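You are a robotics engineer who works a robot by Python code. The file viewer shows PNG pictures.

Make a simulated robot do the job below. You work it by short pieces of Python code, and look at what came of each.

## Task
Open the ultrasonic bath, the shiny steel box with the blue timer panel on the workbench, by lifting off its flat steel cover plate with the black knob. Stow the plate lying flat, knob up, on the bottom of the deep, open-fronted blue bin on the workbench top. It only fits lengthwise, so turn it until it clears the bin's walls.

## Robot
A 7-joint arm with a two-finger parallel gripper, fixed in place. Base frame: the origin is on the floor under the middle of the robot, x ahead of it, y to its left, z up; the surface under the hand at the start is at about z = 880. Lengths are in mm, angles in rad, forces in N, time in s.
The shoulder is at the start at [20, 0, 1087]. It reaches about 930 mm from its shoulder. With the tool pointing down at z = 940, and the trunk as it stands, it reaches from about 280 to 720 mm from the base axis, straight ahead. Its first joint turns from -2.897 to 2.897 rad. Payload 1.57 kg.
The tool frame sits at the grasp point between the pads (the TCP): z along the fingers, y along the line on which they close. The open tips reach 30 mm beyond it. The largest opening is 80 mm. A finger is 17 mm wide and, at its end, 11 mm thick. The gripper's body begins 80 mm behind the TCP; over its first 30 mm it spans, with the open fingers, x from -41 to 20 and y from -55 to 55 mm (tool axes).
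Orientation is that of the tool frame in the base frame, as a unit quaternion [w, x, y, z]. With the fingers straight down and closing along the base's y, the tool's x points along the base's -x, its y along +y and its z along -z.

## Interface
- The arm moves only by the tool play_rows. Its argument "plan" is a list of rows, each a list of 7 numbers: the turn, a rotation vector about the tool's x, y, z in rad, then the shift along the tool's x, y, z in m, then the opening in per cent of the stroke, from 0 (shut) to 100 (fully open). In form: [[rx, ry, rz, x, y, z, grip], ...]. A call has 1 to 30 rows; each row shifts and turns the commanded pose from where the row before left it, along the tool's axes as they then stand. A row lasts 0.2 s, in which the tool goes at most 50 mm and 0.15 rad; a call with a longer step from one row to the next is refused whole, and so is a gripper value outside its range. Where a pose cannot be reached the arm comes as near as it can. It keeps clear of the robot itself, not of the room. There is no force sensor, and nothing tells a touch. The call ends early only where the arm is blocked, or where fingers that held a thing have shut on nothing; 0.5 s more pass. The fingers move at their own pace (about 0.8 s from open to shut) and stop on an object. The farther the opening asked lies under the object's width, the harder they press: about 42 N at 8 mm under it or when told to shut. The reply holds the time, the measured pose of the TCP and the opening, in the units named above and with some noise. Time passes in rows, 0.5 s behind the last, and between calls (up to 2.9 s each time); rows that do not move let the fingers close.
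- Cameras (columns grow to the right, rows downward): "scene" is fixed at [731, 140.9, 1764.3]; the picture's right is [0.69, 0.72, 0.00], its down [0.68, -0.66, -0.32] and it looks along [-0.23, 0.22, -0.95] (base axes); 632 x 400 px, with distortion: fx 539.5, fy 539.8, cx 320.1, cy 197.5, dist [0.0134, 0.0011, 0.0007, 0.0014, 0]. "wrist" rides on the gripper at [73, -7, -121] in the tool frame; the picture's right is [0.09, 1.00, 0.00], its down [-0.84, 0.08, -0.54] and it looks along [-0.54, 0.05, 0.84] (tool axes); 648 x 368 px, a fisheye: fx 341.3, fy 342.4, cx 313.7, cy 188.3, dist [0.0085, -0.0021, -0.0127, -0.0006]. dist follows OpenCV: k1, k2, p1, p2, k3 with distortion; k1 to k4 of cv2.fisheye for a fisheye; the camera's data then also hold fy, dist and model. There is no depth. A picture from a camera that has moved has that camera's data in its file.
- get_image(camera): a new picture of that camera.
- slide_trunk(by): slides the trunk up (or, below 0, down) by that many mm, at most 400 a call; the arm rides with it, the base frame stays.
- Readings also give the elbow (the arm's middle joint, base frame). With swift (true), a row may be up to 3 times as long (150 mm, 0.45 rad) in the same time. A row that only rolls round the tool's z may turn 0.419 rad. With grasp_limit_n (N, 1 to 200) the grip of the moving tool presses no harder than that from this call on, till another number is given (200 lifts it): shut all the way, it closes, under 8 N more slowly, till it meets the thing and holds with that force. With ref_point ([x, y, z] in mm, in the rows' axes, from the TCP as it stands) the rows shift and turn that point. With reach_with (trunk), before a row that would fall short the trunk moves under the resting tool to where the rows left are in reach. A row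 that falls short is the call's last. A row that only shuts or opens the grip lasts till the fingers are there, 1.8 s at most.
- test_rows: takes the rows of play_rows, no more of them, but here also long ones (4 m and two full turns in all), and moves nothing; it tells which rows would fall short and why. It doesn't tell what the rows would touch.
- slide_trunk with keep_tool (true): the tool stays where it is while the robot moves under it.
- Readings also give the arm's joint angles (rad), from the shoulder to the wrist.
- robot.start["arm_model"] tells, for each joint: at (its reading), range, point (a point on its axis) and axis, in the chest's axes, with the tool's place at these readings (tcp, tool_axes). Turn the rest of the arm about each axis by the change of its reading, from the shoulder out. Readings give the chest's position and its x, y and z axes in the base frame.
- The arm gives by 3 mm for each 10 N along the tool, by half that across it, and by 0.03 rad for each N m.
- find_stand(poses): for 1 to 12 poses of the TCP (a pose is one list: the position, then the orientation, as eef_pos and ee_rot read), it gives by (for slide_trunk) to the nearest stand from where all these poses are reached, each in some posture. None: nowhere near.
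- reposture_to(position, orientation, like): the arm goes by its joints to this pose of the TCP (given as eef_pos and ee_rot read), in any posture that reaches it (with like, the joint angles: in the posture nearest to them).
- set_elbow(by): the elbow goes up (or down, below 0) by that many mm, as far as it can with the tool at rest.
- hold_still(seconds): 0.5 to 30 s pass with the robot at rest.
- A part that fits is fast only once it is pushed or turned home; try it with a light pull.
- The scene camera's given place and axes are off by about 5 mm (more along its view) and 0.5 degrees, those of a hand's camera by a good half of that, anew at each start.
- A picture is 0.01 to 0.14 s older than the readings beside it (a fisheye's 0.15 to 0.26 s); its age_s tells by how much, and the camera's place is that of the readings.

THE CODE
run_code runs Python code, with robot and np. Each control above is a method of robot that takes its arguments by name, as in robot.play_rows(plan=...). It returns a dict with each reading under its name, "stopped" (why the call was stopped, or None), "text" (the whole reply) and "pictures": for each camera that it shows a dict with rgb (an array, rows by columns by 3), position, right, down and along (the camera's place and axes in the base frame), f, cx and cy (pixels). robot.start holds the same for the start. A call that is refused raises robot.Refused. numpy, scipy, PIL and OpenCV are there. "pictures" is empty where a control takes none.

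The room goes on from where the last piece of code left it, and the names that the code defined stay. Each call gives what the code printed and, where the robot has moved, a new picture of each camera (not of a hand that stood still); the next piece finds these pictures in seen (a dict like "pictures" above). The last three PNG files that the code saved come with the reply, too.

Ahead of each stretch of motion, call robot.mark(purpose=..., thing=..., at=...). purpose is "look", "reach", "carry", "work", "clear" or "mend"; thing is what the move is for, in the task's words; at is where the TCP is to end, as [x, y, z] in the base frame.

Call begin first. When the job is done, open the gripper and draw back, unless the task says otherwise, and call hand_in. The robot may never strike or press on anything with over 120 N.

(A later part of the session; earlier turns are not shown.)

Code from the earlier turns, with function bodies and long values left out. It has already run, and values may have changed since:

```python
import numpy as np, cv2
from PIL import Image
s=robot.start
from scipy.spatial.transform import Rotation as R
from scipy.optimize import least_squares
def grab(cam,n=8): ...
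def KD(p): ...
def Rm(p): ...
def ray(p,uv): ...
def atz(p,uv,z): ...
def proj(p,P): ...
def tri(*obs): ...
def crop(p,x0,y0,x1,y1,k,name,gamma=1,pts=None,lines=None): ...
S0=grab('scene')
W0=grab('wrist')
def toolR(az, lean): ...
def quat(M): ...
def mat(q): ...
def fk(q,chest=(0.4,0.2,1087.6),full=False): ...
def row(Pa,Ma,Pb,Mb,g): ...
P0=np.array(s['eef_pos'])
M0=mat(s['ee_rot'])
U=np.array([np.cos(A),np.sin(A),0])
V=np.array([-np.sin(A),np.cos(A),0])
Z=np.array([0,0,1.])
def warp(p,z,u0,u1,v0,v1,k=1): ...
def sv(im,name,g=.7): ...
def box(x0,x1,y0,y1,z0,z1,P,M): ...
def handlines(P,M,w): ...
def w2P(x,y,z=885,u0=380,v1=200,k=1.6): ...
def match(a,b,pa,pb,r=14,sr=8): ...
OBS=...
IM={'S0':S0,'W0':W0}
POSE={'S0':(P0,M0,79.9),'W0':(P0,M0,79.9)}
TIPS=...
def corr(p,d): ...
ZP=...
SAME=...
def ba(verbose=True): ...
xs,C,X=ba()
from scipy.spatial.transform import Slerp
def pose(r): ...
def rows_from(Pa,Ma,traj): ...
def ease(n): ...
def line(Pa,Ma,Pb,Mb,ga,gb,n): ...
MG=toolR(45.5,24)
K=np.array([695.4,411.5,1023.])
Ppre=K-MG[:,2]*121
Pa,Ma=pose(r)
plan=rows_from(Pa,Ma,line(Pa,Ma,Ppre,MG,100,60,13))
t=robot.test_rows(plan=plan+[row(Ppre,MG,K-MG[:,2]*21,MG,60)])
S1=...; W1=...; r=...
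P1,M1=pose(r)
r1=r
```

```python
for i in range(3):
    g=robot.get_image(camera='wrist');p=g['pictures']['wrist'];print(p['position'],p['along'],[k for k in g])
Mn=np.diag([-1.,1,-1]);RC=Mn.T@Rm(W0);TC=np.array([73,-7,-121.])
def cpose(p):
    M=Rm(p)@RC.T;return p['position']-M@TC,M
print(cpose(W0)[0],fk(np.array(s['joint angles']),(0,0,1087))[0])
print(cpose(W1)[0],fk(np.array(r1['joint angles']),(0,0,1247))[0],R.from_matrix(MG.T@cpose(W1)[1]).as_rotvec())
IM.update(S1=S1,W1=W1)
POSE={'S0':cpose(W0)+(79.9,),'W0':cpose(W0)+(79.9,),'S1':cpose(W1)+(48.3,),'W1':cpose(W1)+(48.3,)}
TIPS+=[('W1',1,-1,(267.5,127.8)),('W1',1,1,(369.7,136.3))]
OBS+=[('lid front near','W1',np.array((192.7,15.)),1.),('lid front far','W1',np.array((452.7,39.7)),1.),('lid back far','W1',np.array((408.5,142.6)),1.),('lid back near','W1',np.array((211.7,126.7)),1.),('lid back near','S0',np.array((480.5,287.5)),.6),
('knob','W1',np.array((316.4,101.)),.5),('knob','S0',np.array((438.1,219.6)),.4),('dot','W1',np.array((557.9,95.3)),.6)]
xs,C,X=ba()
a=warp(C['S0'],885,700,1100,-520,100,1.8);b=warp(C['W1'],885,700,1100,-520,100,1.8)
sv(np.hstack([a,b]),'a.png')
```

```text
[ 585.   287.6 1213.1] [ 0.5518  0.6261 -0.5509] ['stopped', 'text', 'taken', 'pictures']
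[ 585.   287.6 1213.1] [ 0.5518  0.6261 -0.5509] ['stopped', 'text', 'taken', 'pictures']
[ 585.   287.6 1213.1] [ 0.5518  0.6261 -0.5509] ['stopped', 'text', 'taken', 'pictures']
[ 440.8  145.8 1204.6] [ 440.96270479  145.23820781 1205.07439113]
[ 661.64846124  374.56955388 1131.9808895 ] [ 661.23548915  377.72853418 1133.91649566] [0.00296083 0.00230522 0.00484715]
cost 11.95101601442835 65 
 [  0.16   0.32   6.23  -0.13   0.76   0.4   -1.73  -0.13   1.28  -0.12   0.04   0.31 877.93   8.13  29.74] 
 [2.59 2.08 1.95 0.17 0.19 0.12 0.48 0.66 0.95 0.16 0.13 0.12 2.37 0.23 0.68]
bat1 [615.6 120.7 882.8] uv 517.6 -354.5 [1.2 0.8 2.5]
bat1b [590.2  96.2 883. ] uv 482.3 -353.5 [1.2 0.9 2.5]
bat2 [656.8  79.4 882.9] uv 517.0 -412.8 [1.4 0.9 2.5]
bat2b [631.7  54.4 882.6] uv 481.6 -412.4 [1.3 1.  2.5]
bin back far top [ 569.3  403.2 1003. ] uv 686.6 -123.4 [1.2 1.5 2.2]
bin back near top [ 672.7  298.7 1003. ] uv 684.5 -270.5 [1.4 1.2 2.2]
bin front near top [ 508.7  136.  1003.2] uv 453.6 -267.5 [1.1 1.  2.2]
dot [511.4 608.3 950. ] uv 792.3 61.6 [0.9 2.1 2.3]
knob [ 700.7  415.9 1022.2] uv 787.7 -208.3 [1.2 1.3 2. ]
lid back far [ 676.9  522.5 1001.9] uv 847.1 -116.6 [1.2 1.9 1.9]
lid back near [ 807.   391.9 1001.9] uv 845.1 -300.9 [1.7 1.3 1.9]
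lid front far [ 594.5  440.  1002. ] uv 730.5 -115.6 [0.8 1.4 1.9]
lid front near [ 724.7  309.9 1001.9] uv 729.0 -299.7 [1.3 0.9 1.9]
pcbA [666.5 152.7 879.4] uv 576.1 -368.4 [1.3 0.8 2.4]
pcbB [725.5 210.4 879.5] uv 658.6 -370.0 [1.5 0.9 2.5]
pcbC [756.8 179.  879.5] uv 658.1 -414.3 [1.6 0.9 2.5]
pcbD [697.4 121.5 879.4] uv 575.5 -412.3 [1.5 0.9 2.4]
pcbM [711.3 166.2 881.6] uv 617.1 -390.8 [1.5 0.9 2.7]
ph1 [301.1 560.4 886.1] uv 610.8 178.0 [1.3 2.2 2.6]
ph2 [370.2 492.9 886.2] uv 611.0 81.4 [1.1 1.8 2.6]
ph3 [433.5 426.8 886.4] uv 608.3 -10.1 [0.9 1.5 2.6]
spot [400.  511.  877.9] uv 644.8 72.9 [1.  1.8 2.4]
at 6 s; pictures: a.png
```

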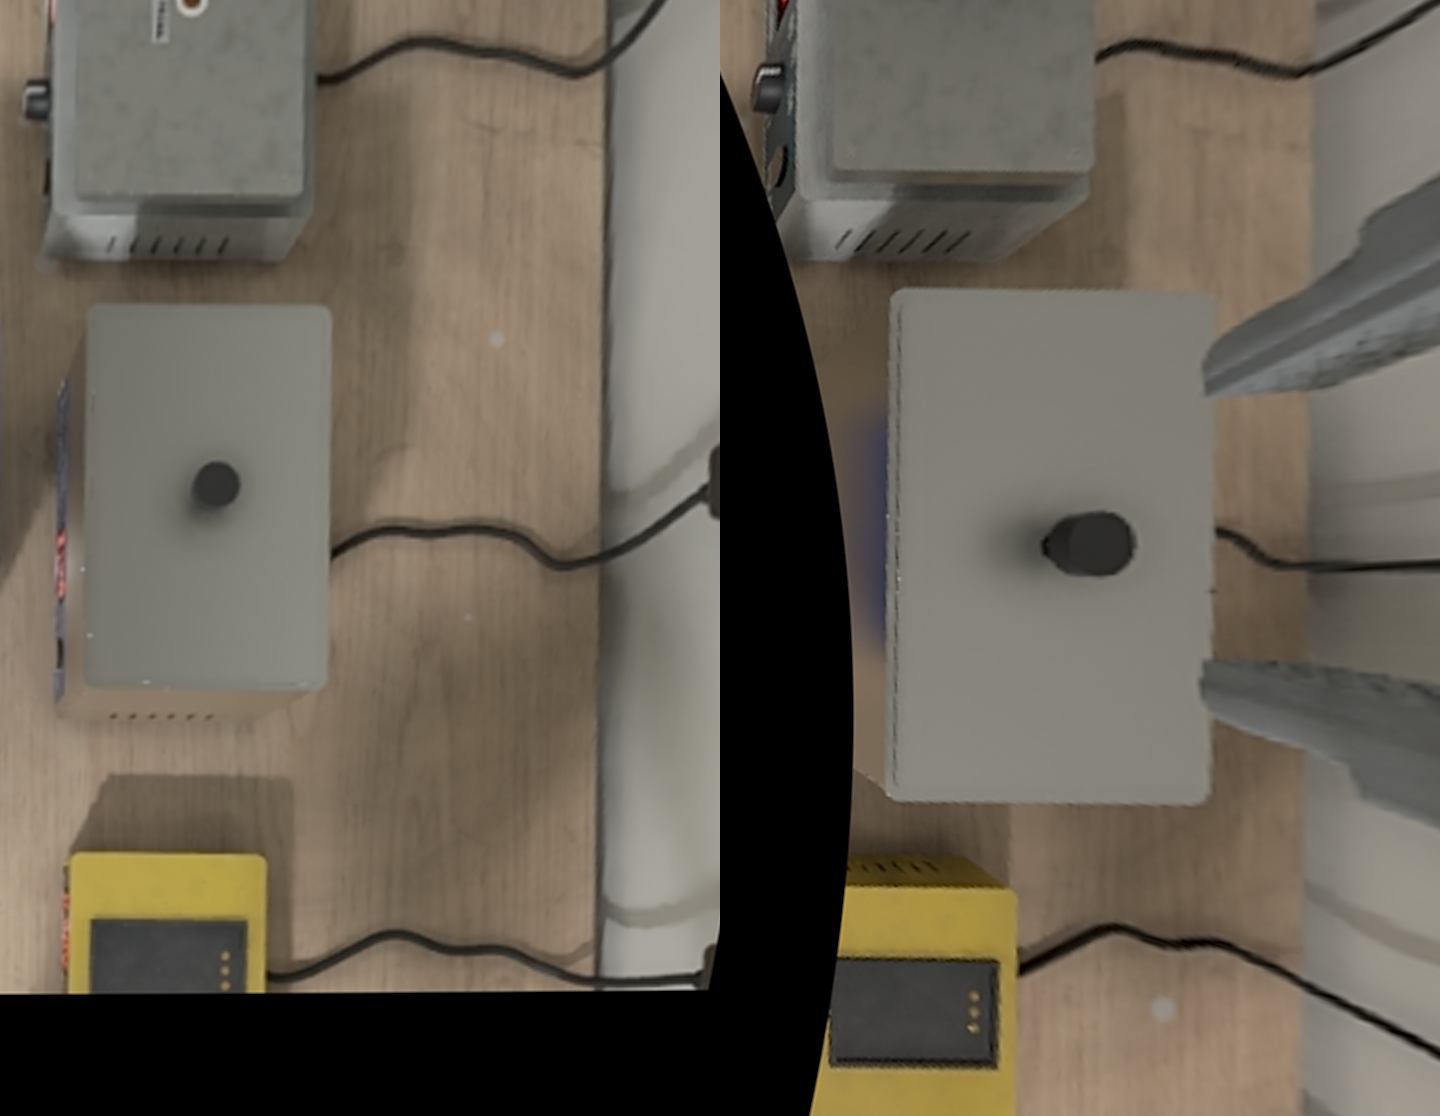

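```python
def blend(r,p,cz):
    Pa,Ma=pose(r);Pb,Mb=cpose(p);Pc,Mc=fk(np.array(r['joint angles']),(0,0,cz))
    return (Pa+Pb+Pc)/3,R.from_matrix([Ma,Mb,Mc]).mean().as_matrix()
def setpose(p,P,M):
    q=dict(p);q['position']=P+M@TC;q['right'],q['down'],q['along']=(M@RC).T;return q
B0=blend(s,W0,1087);B1=blend(r1,W1,1247);print(B0[0],B1[0],R.from_matrix(MG.T@B1[1]).as_rotvec())
IM['W0']=setpose(W0,*B0);IM['W1']=setpose(W1,*B1)
POSE={'S0':B0+(79.9,),'W0':B0+(79.9,),'S1':B1+(48.3,),'W1':B1+(48.3,)}
OBS+=[('pin','W1',np.array((114.2,54.2)),.6),('pin','S0',proj(C['S0'],(700+225/1.8)*U+(100-975/1.8)*V+885*Z)[0],.5)]
xs,C,X=ba()
def uvz(u,v,z): return u*U+v*V+z*Z
def rect(uc,vc,lu,lv,z,ang=0):
    c,s_=np.cos(np.radians(ang)),np.sin(np.radians(ang))
    return np.array([uvz(uc+c*i*lu/2-s_*j*lv/2,vc+s_*i*lu/2+c*j*lv/2,z) for i,j in[(-1,-1),(1,-1),(1,1),(-1,1),(-1,-1)]])
def wgrid(p,z,u0,u1,v0,v1,k,g=.6):
    im=(np.clip(warp(p,z,u0,u1,v0,v1,k)/255,0,1)**g*255).astype(np.uint8).copy()
    for u in range(u0,u1,10):
        x=int((u-u0)*k);cv2.line(im,(x,0),(x,8),(255,255,0))
        if u%20==0: cv2.putText(im,str(u),(x-12,20),0,.38,(255,255,0))
    for v in range(v0,v1,10):
        y=int((v1-v)*k);cv2.line(im,(0,y),(8,y),(255,255,0))
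        if v%20==0: cv2.putText(im,str(v),(10,y+4),0,.38,(255,255,0))
    return im
zt=X['bin back far top'][2];zf=xs[12]+3
Image.fromarray(np.vstack([np.hstack([wgrid(C[c],z,430,710,-290,-100,3.4) for c in('S0','W0')]) for z in(zt,zf)])).save('a.png')
cam=box(-13,13,-13,13,-25,0,C['W1']['position'],Rm(C['W1']))
crop(C['S1'],280,130,450,250,10,'b.png',.7,lines=box(-20,20,-42,42,-110,-80,*B1)+box(-8.5,8.5,-35,-24,0,30,*B1)+cam)
```

```text
[ 440.7209016   145.5794026  1205.52479704] [ 661.79465013  376.59936269 1132.93246172] [0.00124531 0.00165686 0.00433717]
cost 15.706380224427939 66 
 [  0.84  -1.17   1.19  -0.18   0.8    0.13  -1.97   0.14   0.67  -0.04   0.14   0.13 875.73   8.19  29.69] 
 [2.61 2.09 1.85 0.16 0.19 0.12 0.49 0.65 0.97 0.16 0.13 0.11 2.32 0.23 0.69]
bat1 [617.3 121.1 880.6] uv 519.0 -355.4 [1.2 0.9 2.4]
bat1b [591.7  96.3 880.7] uv 483.4 -354.6 [1.2 0.9 2.4]
bat2 [659.   79.6 880.6] uv 518.6 -414.2 [1.4 0.9 2.4]
bat2b [633.8  54.3 880.3] uv 483.0 -413.9 [1.3 1.  2.4]
bin back far top [ 569.2  405.5 1002.2] uv 688.2 -121.8 [1.2 1.5 2.2]
bin back near top [ 673.8  300.6 1002.1] uv 686.7 -269.9 [1.4 1.2 2.2]
bin front near top [ 509.4  136.1 1002.4] uv 454.1 -268.0 [1.2 1.  2.2]
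dot [510.1 611.7 948.9] uv 793.8 65.0 [0.9 2.  2.3]
knob [ 701.5  418.9 1021.5] uv 790.5 -206.8 [1.1 1.3 2. ]
lid back far [ 677.1  526.2 1001.1] uv 849.9 -114.1 [1.2 1.9 1.9]
lid back near [ 808.8  395.1 1001.2] uv 848.7 -300.0 [1.7 1.3 1.9]
lid front far [ 594.3  442.6 1001.2] uv 732.2 -113.6 [0.9 1.4 1.9]
lid front near [ 726.1  311.9 1001.2] uv 731.5 -299.3 [1.3 0.9 1.9]
pcbA [668.5 153.5 877.2] uv 578.1 -369.2 [1.3 0.9 2.4]
pcbB [727.7 212.  877.3] uv 661.2 -370.4 [1.5 0.9 2.4]
pcbC [759.4 180.5 877.3] uv 661.0 -415.1 [1.6 0.9 2.4]
pcbD [699.7 122.2 877.2] uv 577.6 -413.4 [1.5 0.9 2.4]
pcbM [713.6 167.4 879.3] uv 619.5 -391.7 [1.5 0.9 2.7]
ph1 [298.6 562.9 884.1] uv 610.8 181.6 [1.3 2.2 2.6]
ph2 [368.5 495.2 884.2] uv 611.4 84.3 [1.1 1.8 2.6]
ph3 [432.5 428.9 884.3] uv 609.0 -7.9 [0.9 1.5 2.5]
pin [891.3 278.2 913.2] uv 823.2 -440.7 [2.1 1.2 2.6]
spot [398.3 513.6 875.7] uv 645.5 75.9 [1.  1.8 2.3]
at 6 s; pictures: a.png, b.png
```

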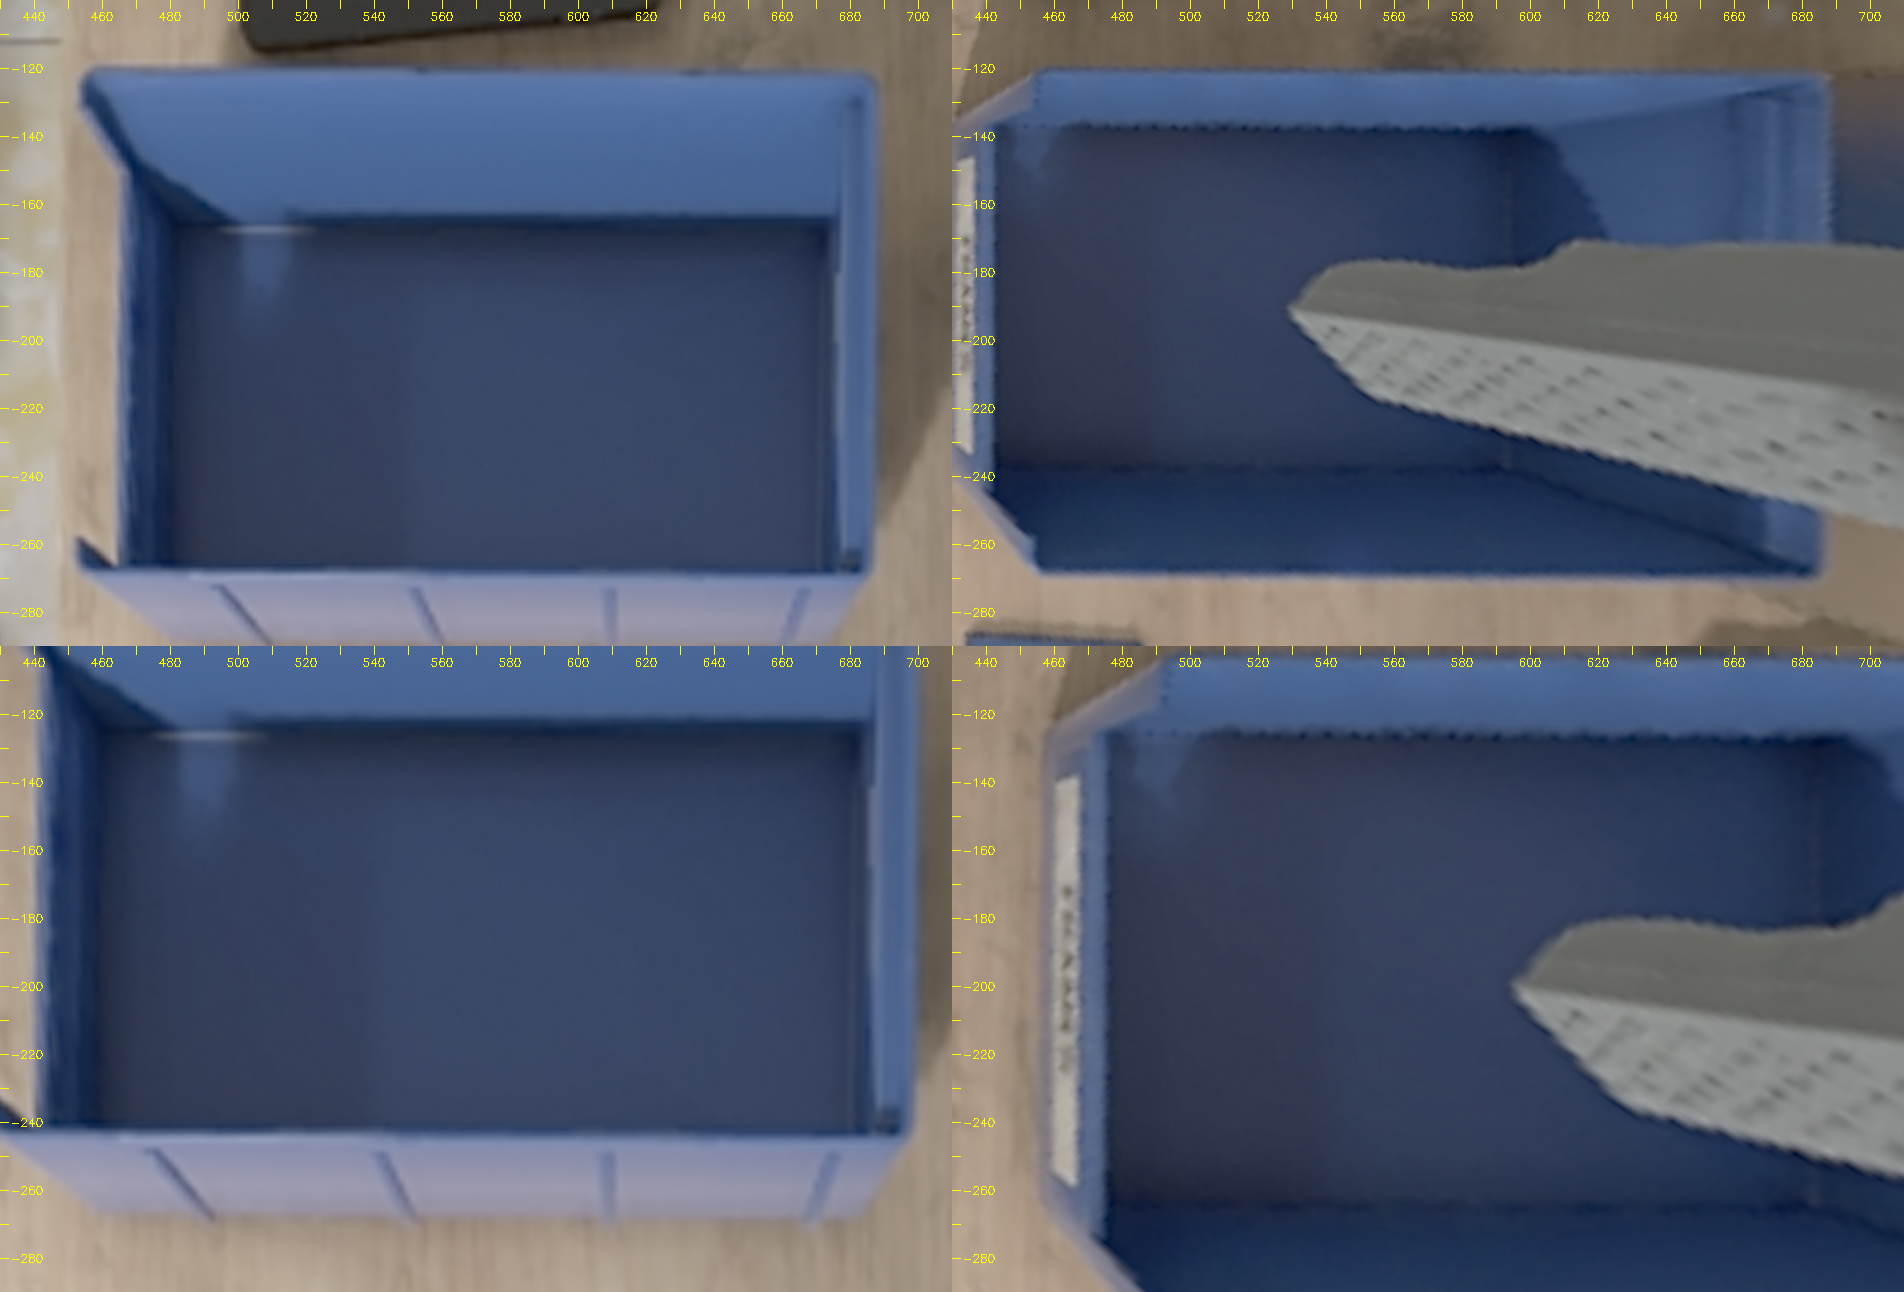

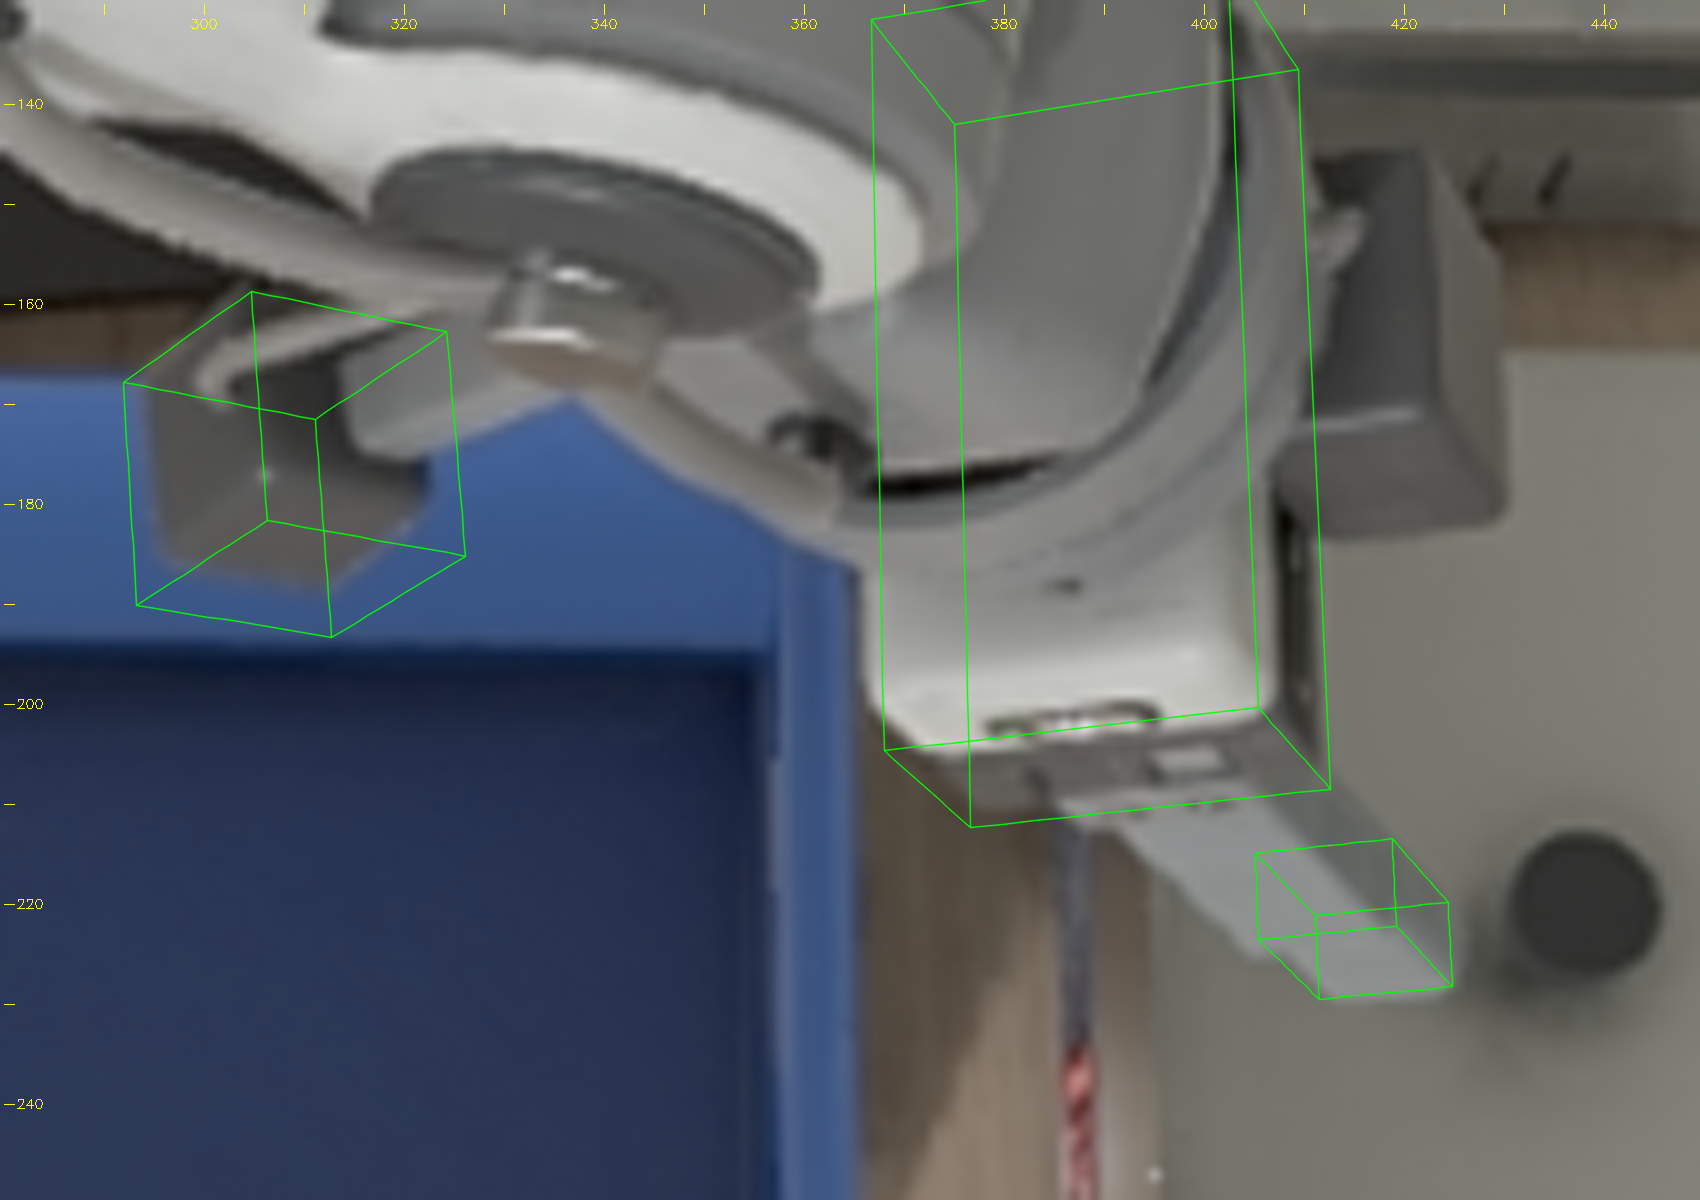

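```python
MG2=toolR(45.2,26);K=np.array([701.2,418.,1018.6]);PG=K-MG2[:,2]*22
plan=rows_from(B1[0],MG,line(B1[0],MG,PG,MG2,60,50,8))
t=robot.test_rows(plan=plan);print(t['text'])
if 'every row' in t['text']:
    robot.mark(purpose='reach',thing='black knob of the steel cover plate',at=[float(v) for v in PG])
    r2=robot.play_rows(plan=plan);print(r2['text'],PG)
    S2=grab('scene');W2=grab('wrist');B2=blend(r2,W2,1247);print(B2[0],cpose(W2)[0],fk(np.array(r2['joint angles']),(0,0,1247))[0],R.from_matrix(MG2.T@B2[1]).as_rotvec())
    def circ(c,r_): return np.array([c+r_*(np.cos(t)*U+np.sin(t)*V) for t in np.linspace(0,2*np.pi,25)])
    c2=corr(setpose(W2,*B2),xs[6:12])
    crop(c2,240,90,400,210,9,'a.png',.55,lines=[circ(X['knob'],11)]);crop(corr(S2,xs[:6]),340,130,500,310,7,'b.png',.7);crop(W2,0,0,648,368,3,'c.png',.7)
```

```text
every row is in reach
clock: 7.8
eef_pos: [692.6, 412.2, 1039.2]
ee_rot: [0.205, -0.375, 0.9, 0.087]
gripper_width: 39.1
joint angles: [-0.442, 1.347, 0.309, 0.497, -0.194, 0.883, -0.253]
elbow: [335.4, 158.5, 1294.4]
joints allow a turn about the tool's z of: [3.491, -2.793]
trunk travel left (down, up): [-427.0, 53.0]
chest position: [-1.3, -0.5, 1246.9]
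chest axes: [[1.0, 0.0, 0.0], [0.0, 1.0, -0.0001], [0.0, 0.0001, 1.0]] [ 694.40439125  411.15678257 1038.37346902]
[ 693.37901154  411.75201273 1039.05093662] [ 694.35612004  410.48237116 1038.20342737] [ 693.18091458  412.57366704 1039.74938248] [-0.00354183  0.00437216 -0.00033509]
at 8 s; pictures: scene, wrist, a.png, b.png, c.png
```

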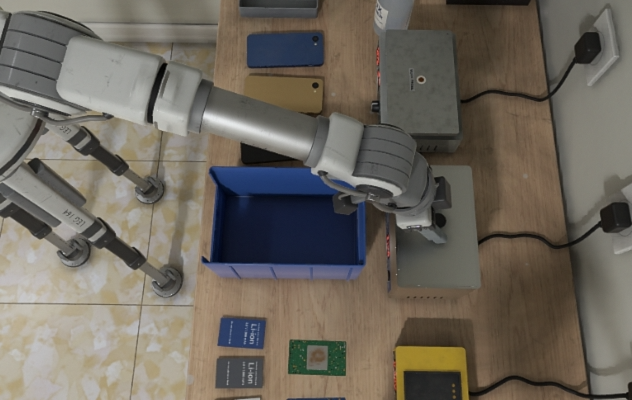

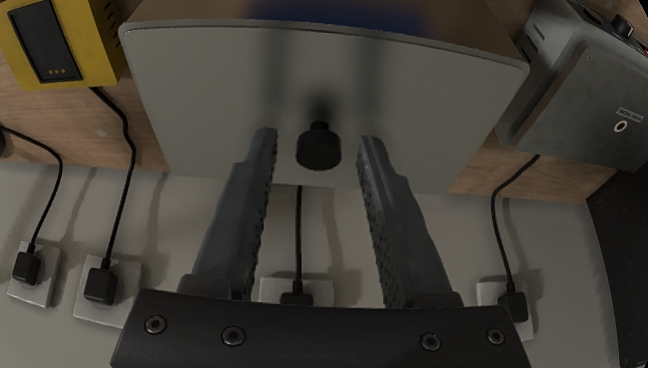

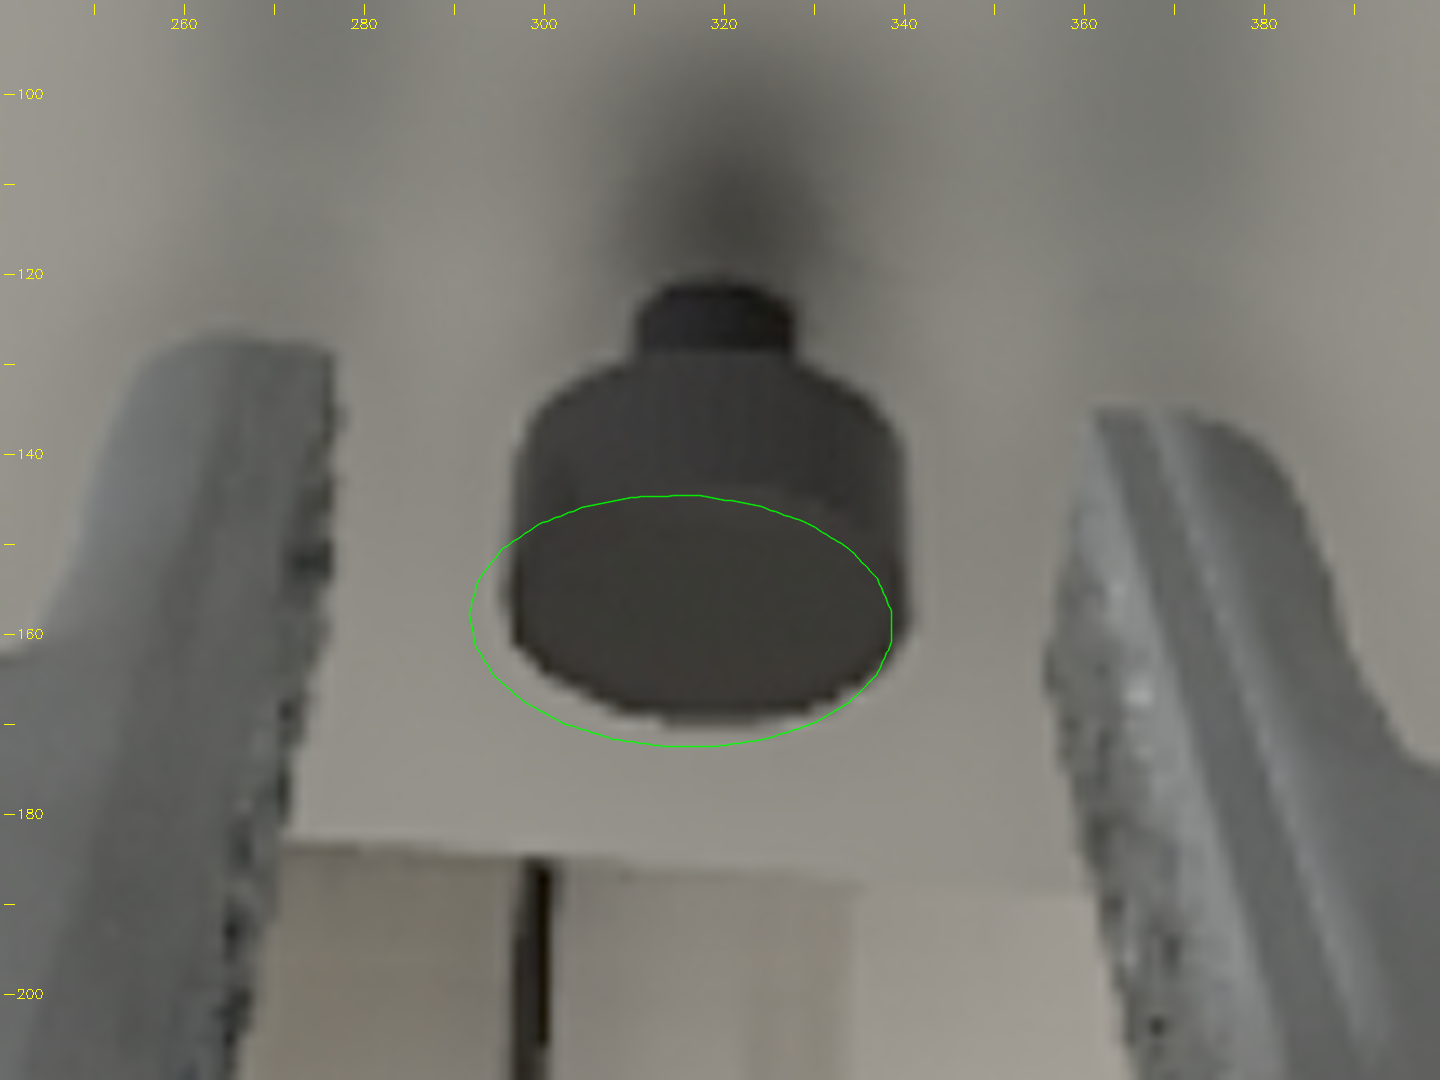

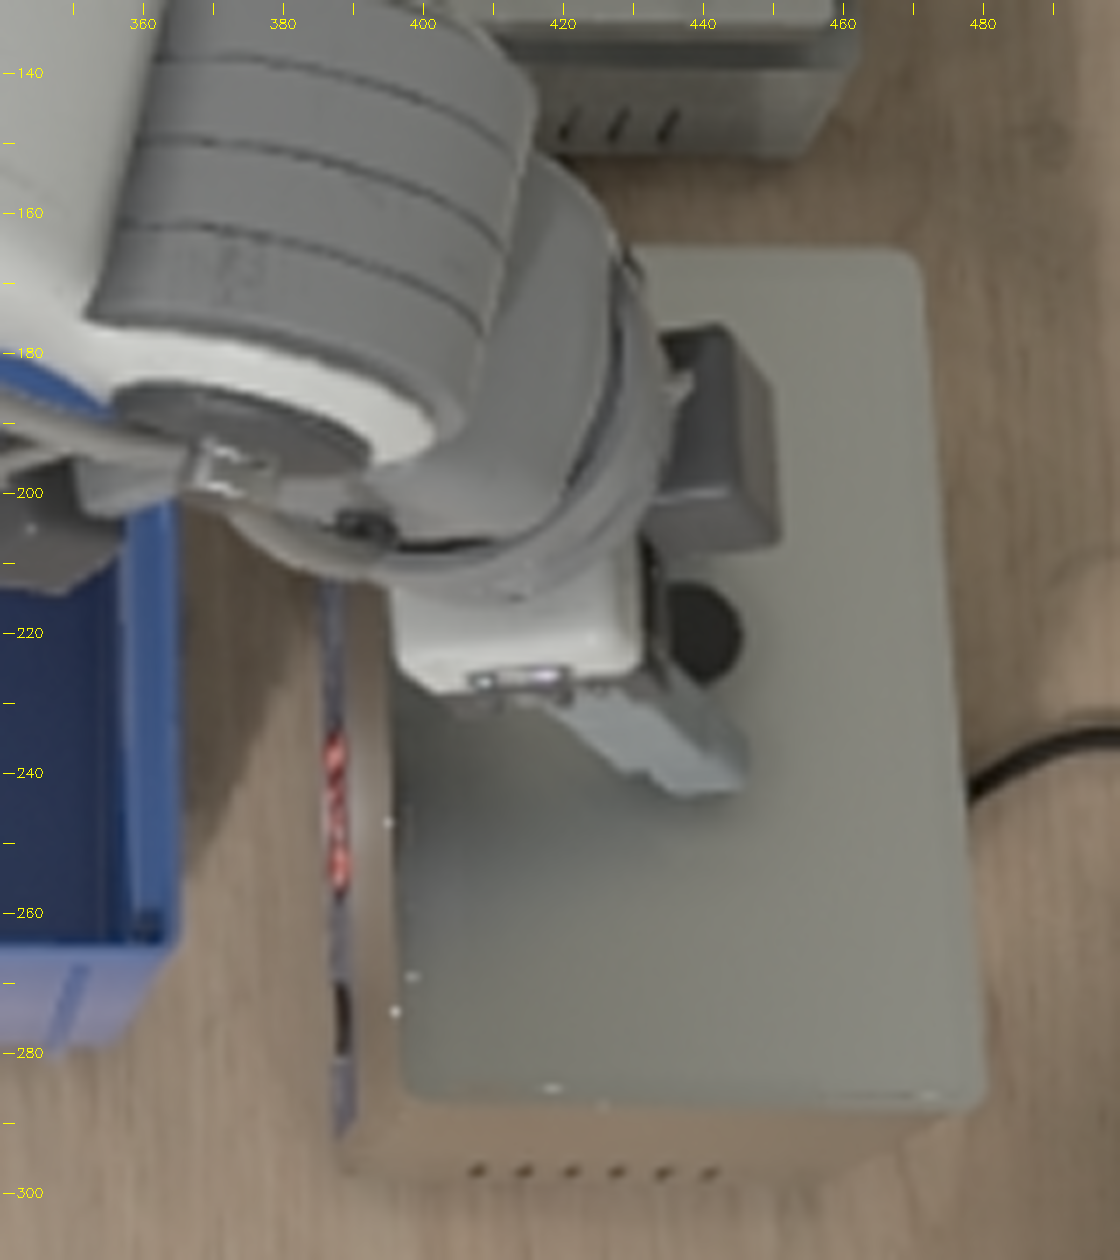

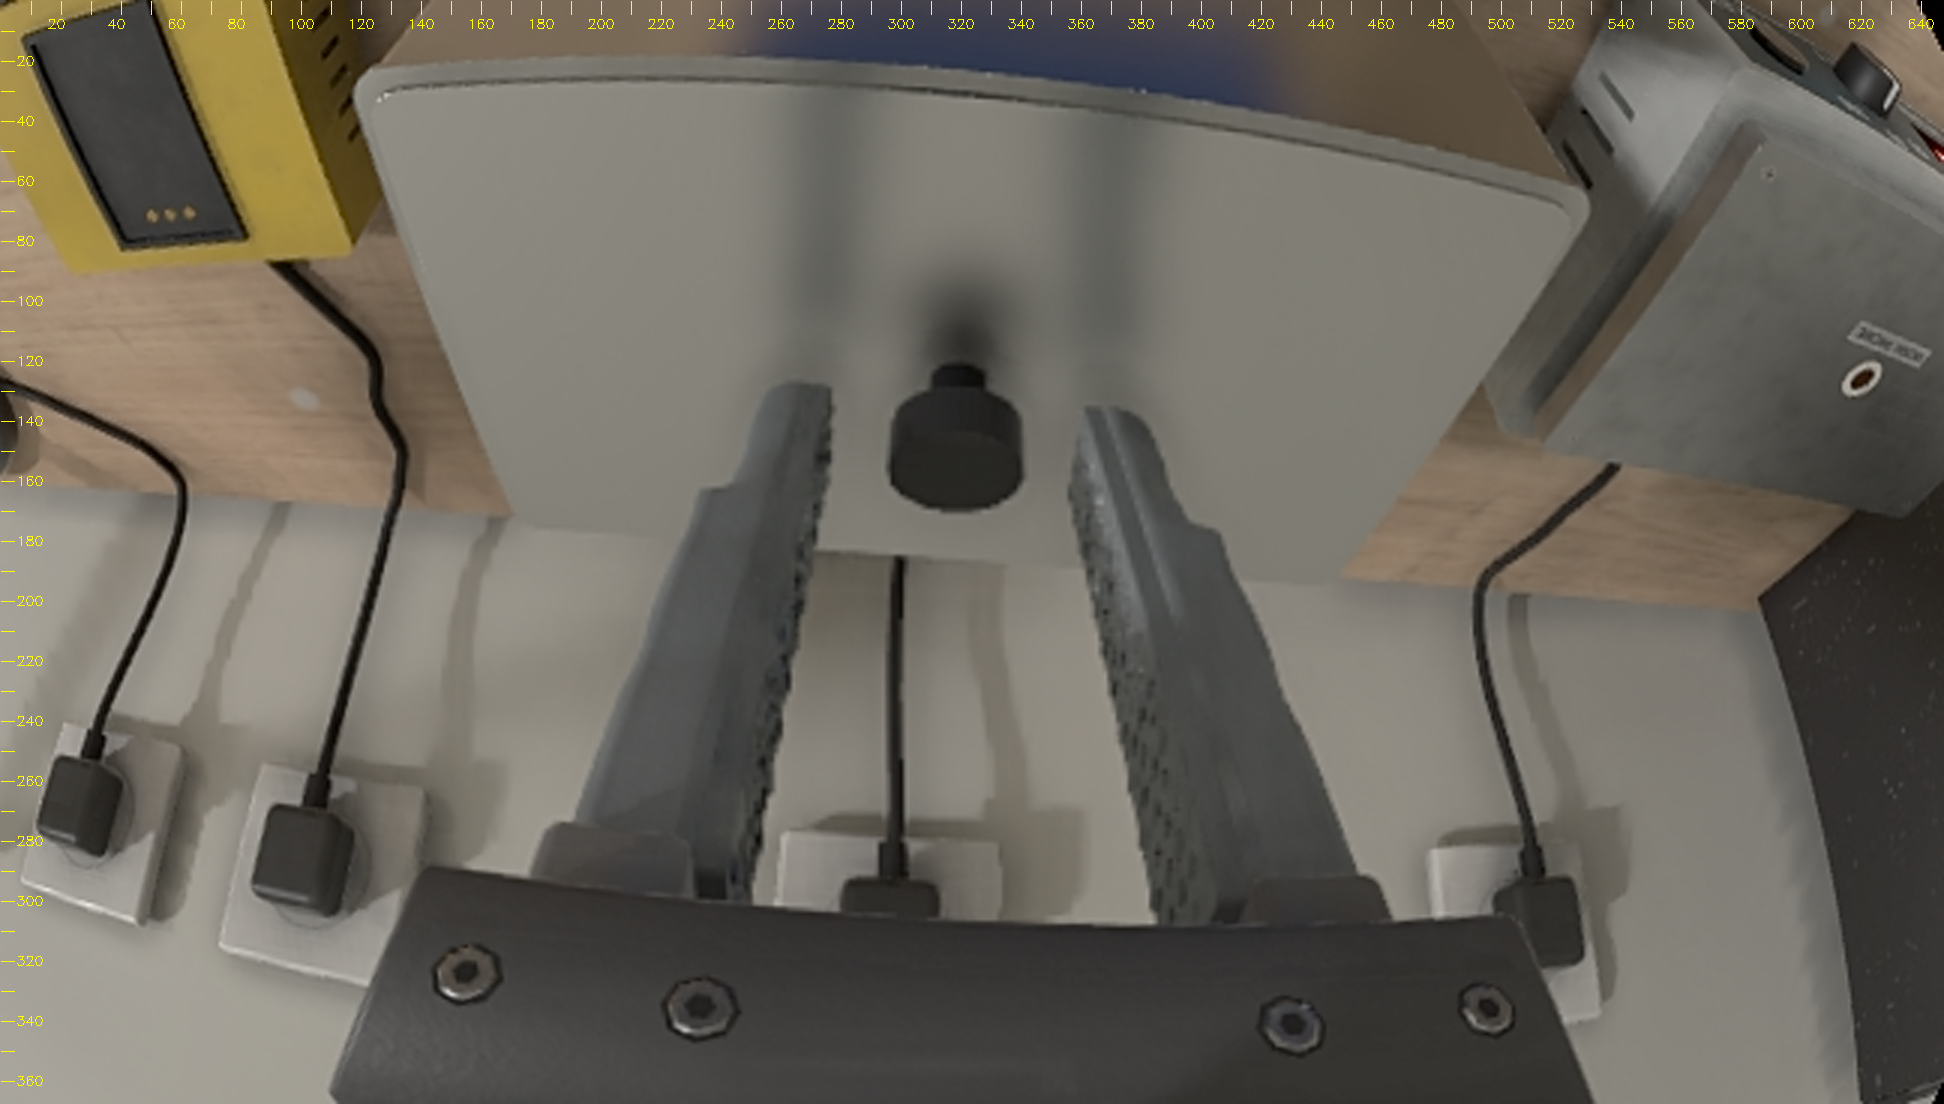

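```python
IM.update(S2=S2,W2=setpose(W2,*B2));POSE.update(S2=B2+(39.5,),W2=B2+(39.5,))
TIPS+=[('W2',1,-1,(276.8,128.5)),('W2',1,1,(361,135.2))]
OBS+=[('knob','W2',np.array((318.2,156.8)),.5),('dot','W2',np.array((620.3,125.8)),.6),('pin','W2',np.array((56.5,71)),.6),('sp2','W2',np.array((101,132.3)),.6),('sp2','W1',np.array((137.2,112.3)),.6)]
xs,C,X=ba()
kt=B2[1].T@(X['knob']-B2[0]);print('knob top in tool',kt,'head mid',B2[1].T@(X['knob']-4*Z-B2[0]))
zl=X['lid front far'][2]
Image.fromarray(np.hstack([wgrid(C[c],zl,710,870,-320,-90,4) for c in('S0','W1','W2')])).save('a.png')
kn=X['knob']
crop(C['W2'],240,90,400,210,9,'b.png',.55,lines=[circ(kn,10.6),circ(kn-9*Z,10.6),circ(kn-20*Z,4.6)]+box(-8.3,8.3,19.7,19.8,0,30,*B2)+box(-8.3,8.3,-19.7,-19.8,0,30,*B2))
```

```text
cost 21.7497445384906 77 
 [  1.15  -1.48   0.39  -0.2    0.8    0.08  -2.12   0.25   1.21   0.04   0.17   0.11 873.84   8.17  29.78] 
 [2.55 2.07 1.53 0.16 0.18 0.11 0.41 0.61 0.92 0.14 0.11 0.11 1.92 0.23 0.68]
bat1 [617.6 121.2 878.7] uv 519.3 -355.6 [1.1 0.8 2.1]
bat1b [592.1  96.2 878.9] uv 483.6 -354.8 [1.1 0.8 2.1]
bat2 [659.5  79.6 878.7] uv 519.0 -414.6 [1.3 0.8 2.1]
bat2b [634.2  54.3 878.5] uv 483.2 -414.3 [1.2 0.9 2.1]
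bin back far top [ 569.2  406.2 1000.9] uv 688.7 -121.3 [1.1 1.5 2. ]
bin back near top [ 674.1  301.2 1000.9] uv 687.3 -269.7 [1.3 1.2 2. ]
bin front near top [ 509.5  136.1 1001.1] uv 454.2 -268.0 [1.2 1.  2. ]
dot [509.5 612.9 947.2] uv 794.3 66.2 [0.8 1.6 1.7]
knob [ 701.8  420.5 1019. ] uv 791.9 -205.8 [0.9 1.  1.3]
lid back far [677.2 527.4 999.8] uv 850.8 -113.4 [1.1 1.7 1.6]
lid back near [809.5 396.  999.8] uv 849.8 -299.8 [1.4 1.2 1.6]
lid front far [594.2 443.5 999.9] uv 732.8 -113.0 [0.8 1.3 1.6]
lid front near [726.6 312.5 999.8] uv 732.2 -299.3 [1.2 0.8 1.6]
pcbA [668.9 153.8 875.3] uv 578.5 -369.3 [1.2 0.8 2. ]
pcbB [728.2 212.4 875.4] uv 662.0 -370.5 [1.3 0.8 2. ]
pcbC [760.  180.9 875.3] uv 661.7 -415.3 [1.4 0.8 2. ]
pcbD [700.3 122.4 875.3] uv 578.1 -413.7 [1.3 0.8 2. ]
pcbM [714.2 167.7 877.2] uv 620.2 -391.9 [1.3 0.8 2.3]
ph1 [297.7 564.  882.4] uv 611.0 183.0 [1.3 1.9 2.2]
ph2 [367.8 496.1 882.4] uv 611.7 85.4 [1.  1.6 2.2]
ph3 [432.1 429.7 882.5] uv 609.3 -7.1 [0.9 1.3 2.2]
pin [892.4 279.2 911.9] uv 824.7 -440.8 [1.7 0.9 1.8]
sp2 [1008.5  358.3  871.1] uv 962.5 -468.2 [8.4 1.6 5.9]
spot [397.7 514.7 873.9] uv 645.9 77.1 [1.  1.5 1.9]
knob top in tool [-2.2749935   0.090543   23.34746212] head mid [-0.53724222  0.07838094 26.9502489 ]
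at 8 s; pictures: a.png, b.png
```

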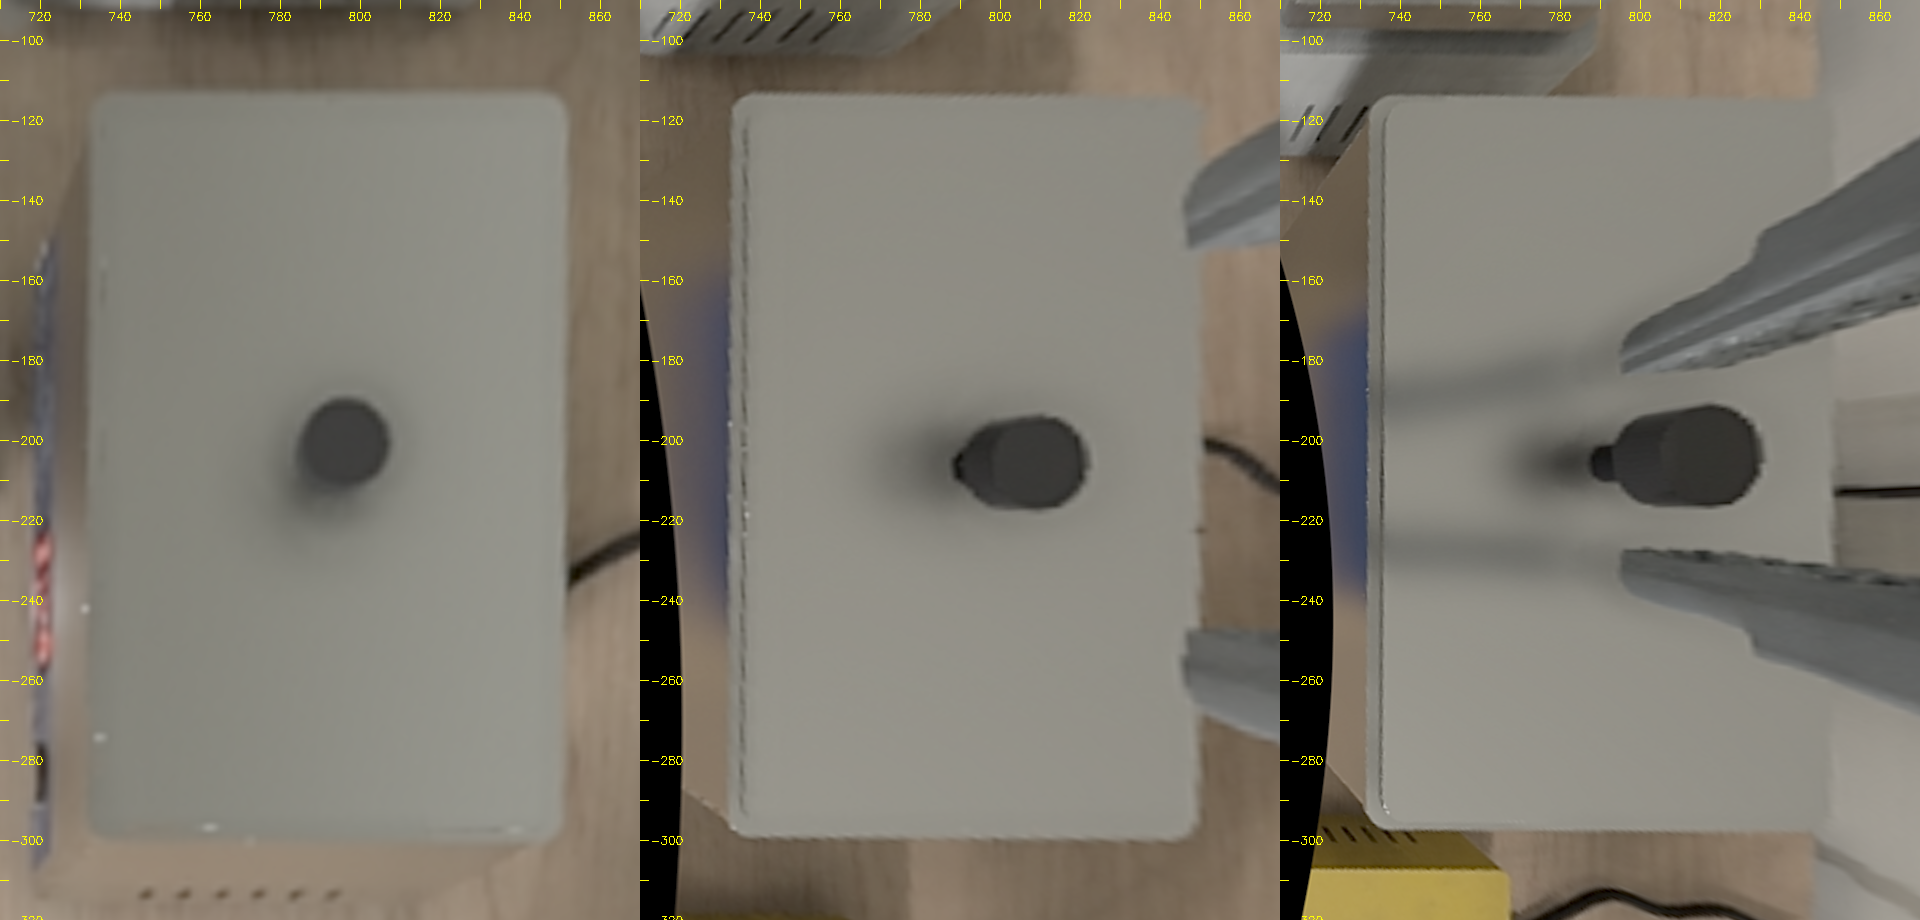

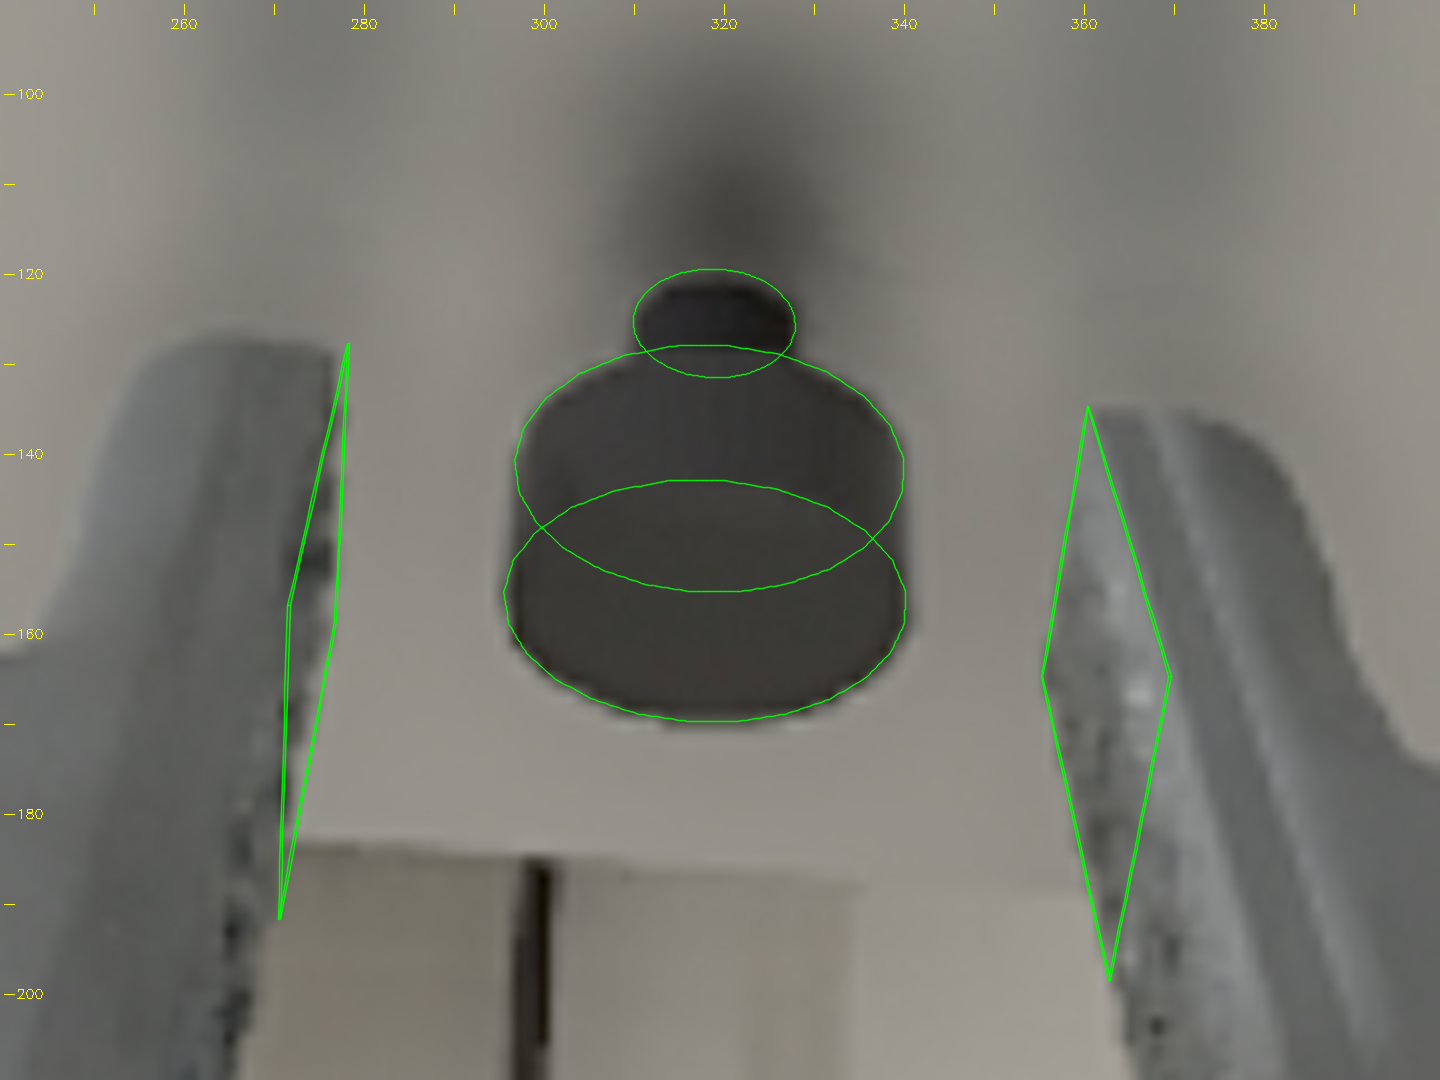

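```python
PG2=B2[0]+MG2[:,2]*5
plan=[[0,0,0,0,0,.003,50],[0,0,0,0,0,.002,50],[0,0,0,0,0,0,0]]
Pl=PG2+42*Z-3*U
lift=rows_from(PG2,MG2,[(PG2+42*t*Z-3*U*t**3,MG2,0) for t in ease(6)])
t=robot.test_rows(plan=plan+lift);print(t['text'])
if 'every row' in t['text']:
    robot.mark(purpose='reach',thing='black knob of the steel cover plate',at=[float(v) for v in PG2])
    r3=robot.play_rows(plan=plan);print(r3['text'],PG2)
    W3=grab('wrist',4);B3=blend(r3,W3,1247);print(B3[0])
    crop(W3,0,0,648,368,3,'a.png',.7)
    if 16<r3['gripper_width']<23.5:
        robot.mark(purpose='carry',thing='steel cover plate',at=[float(v) for v in Pl])
        r4=robot.play_rows(plan=lift);print(r4['text'],Pl)
        S4=grab('scene');W4=grab('wrist');B4=blend(r4,W4,1247);print(B4[0],R.from_matrix(MG2.T@B4[1]).as_rotvec())
        crop(W4,0,0,648,368,3,'b.png',.7);crop(S4,340,130,510,310,7,'c.png',.7)
```

```text
every row is in reach
clock: 9.2
eef_pos: [696.0, 413.1, 1034.9]
ee_rot: [0.205, -0.375, 0.9, 0.087]
gripper_width: 20.7
joint angles: [-0.452, 1.384, 0.309, 0.426, -0.192, 0.915, -0.26]
elbow: [337.2, 165.5, 1281.0]
joints allow a turn about the tool's z of: [3.316, -2.793]
trunk travel left (down, up): [-427.0, 53.0]
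chest position: [-1.3, -0.6, 1246.9]
chest axes: [[1.0, 0.0, 0.0], [0.0, 1.0, 0.0], [0.0, 0.0, 1.0]] [ 694.92346807  413.30728942 1034.55696639]
[ 696.35349259  413.15636301 1036.13810874]
clock: 10.8
eef_pos: [693.6, 410.6, 1076.8]
ee_rot: [0.205, -0.375, 0.9, 0.087]
gripper_width: 20.7
joint angles: [-0.442, 1.302, 0.309, 0.476, -0.188, 0.948, -0.251]
elbow: [336.8, 159.2, 1312.3]
joints allow a turn about the tool's z of: [3.316, -2.793]
trunk travel left (down, up): [-427.0, 53.0]
chest position: [-1.2, -0.5, 1246.8]
chest axes: [[1.0, 0.0, -0.0001], [0.0, 1.0, -0.0001], [0.0001, 0.0001, 1.0]] [ 692.82074028  411.16753807 1076.55696639]
[ 694.2816022   410.22375112 1076.74042571] [-0.00394473  0.00430859  0.00108673]
at 11 s; pictures: scene, wrist, a.png, b.png, c.png
```

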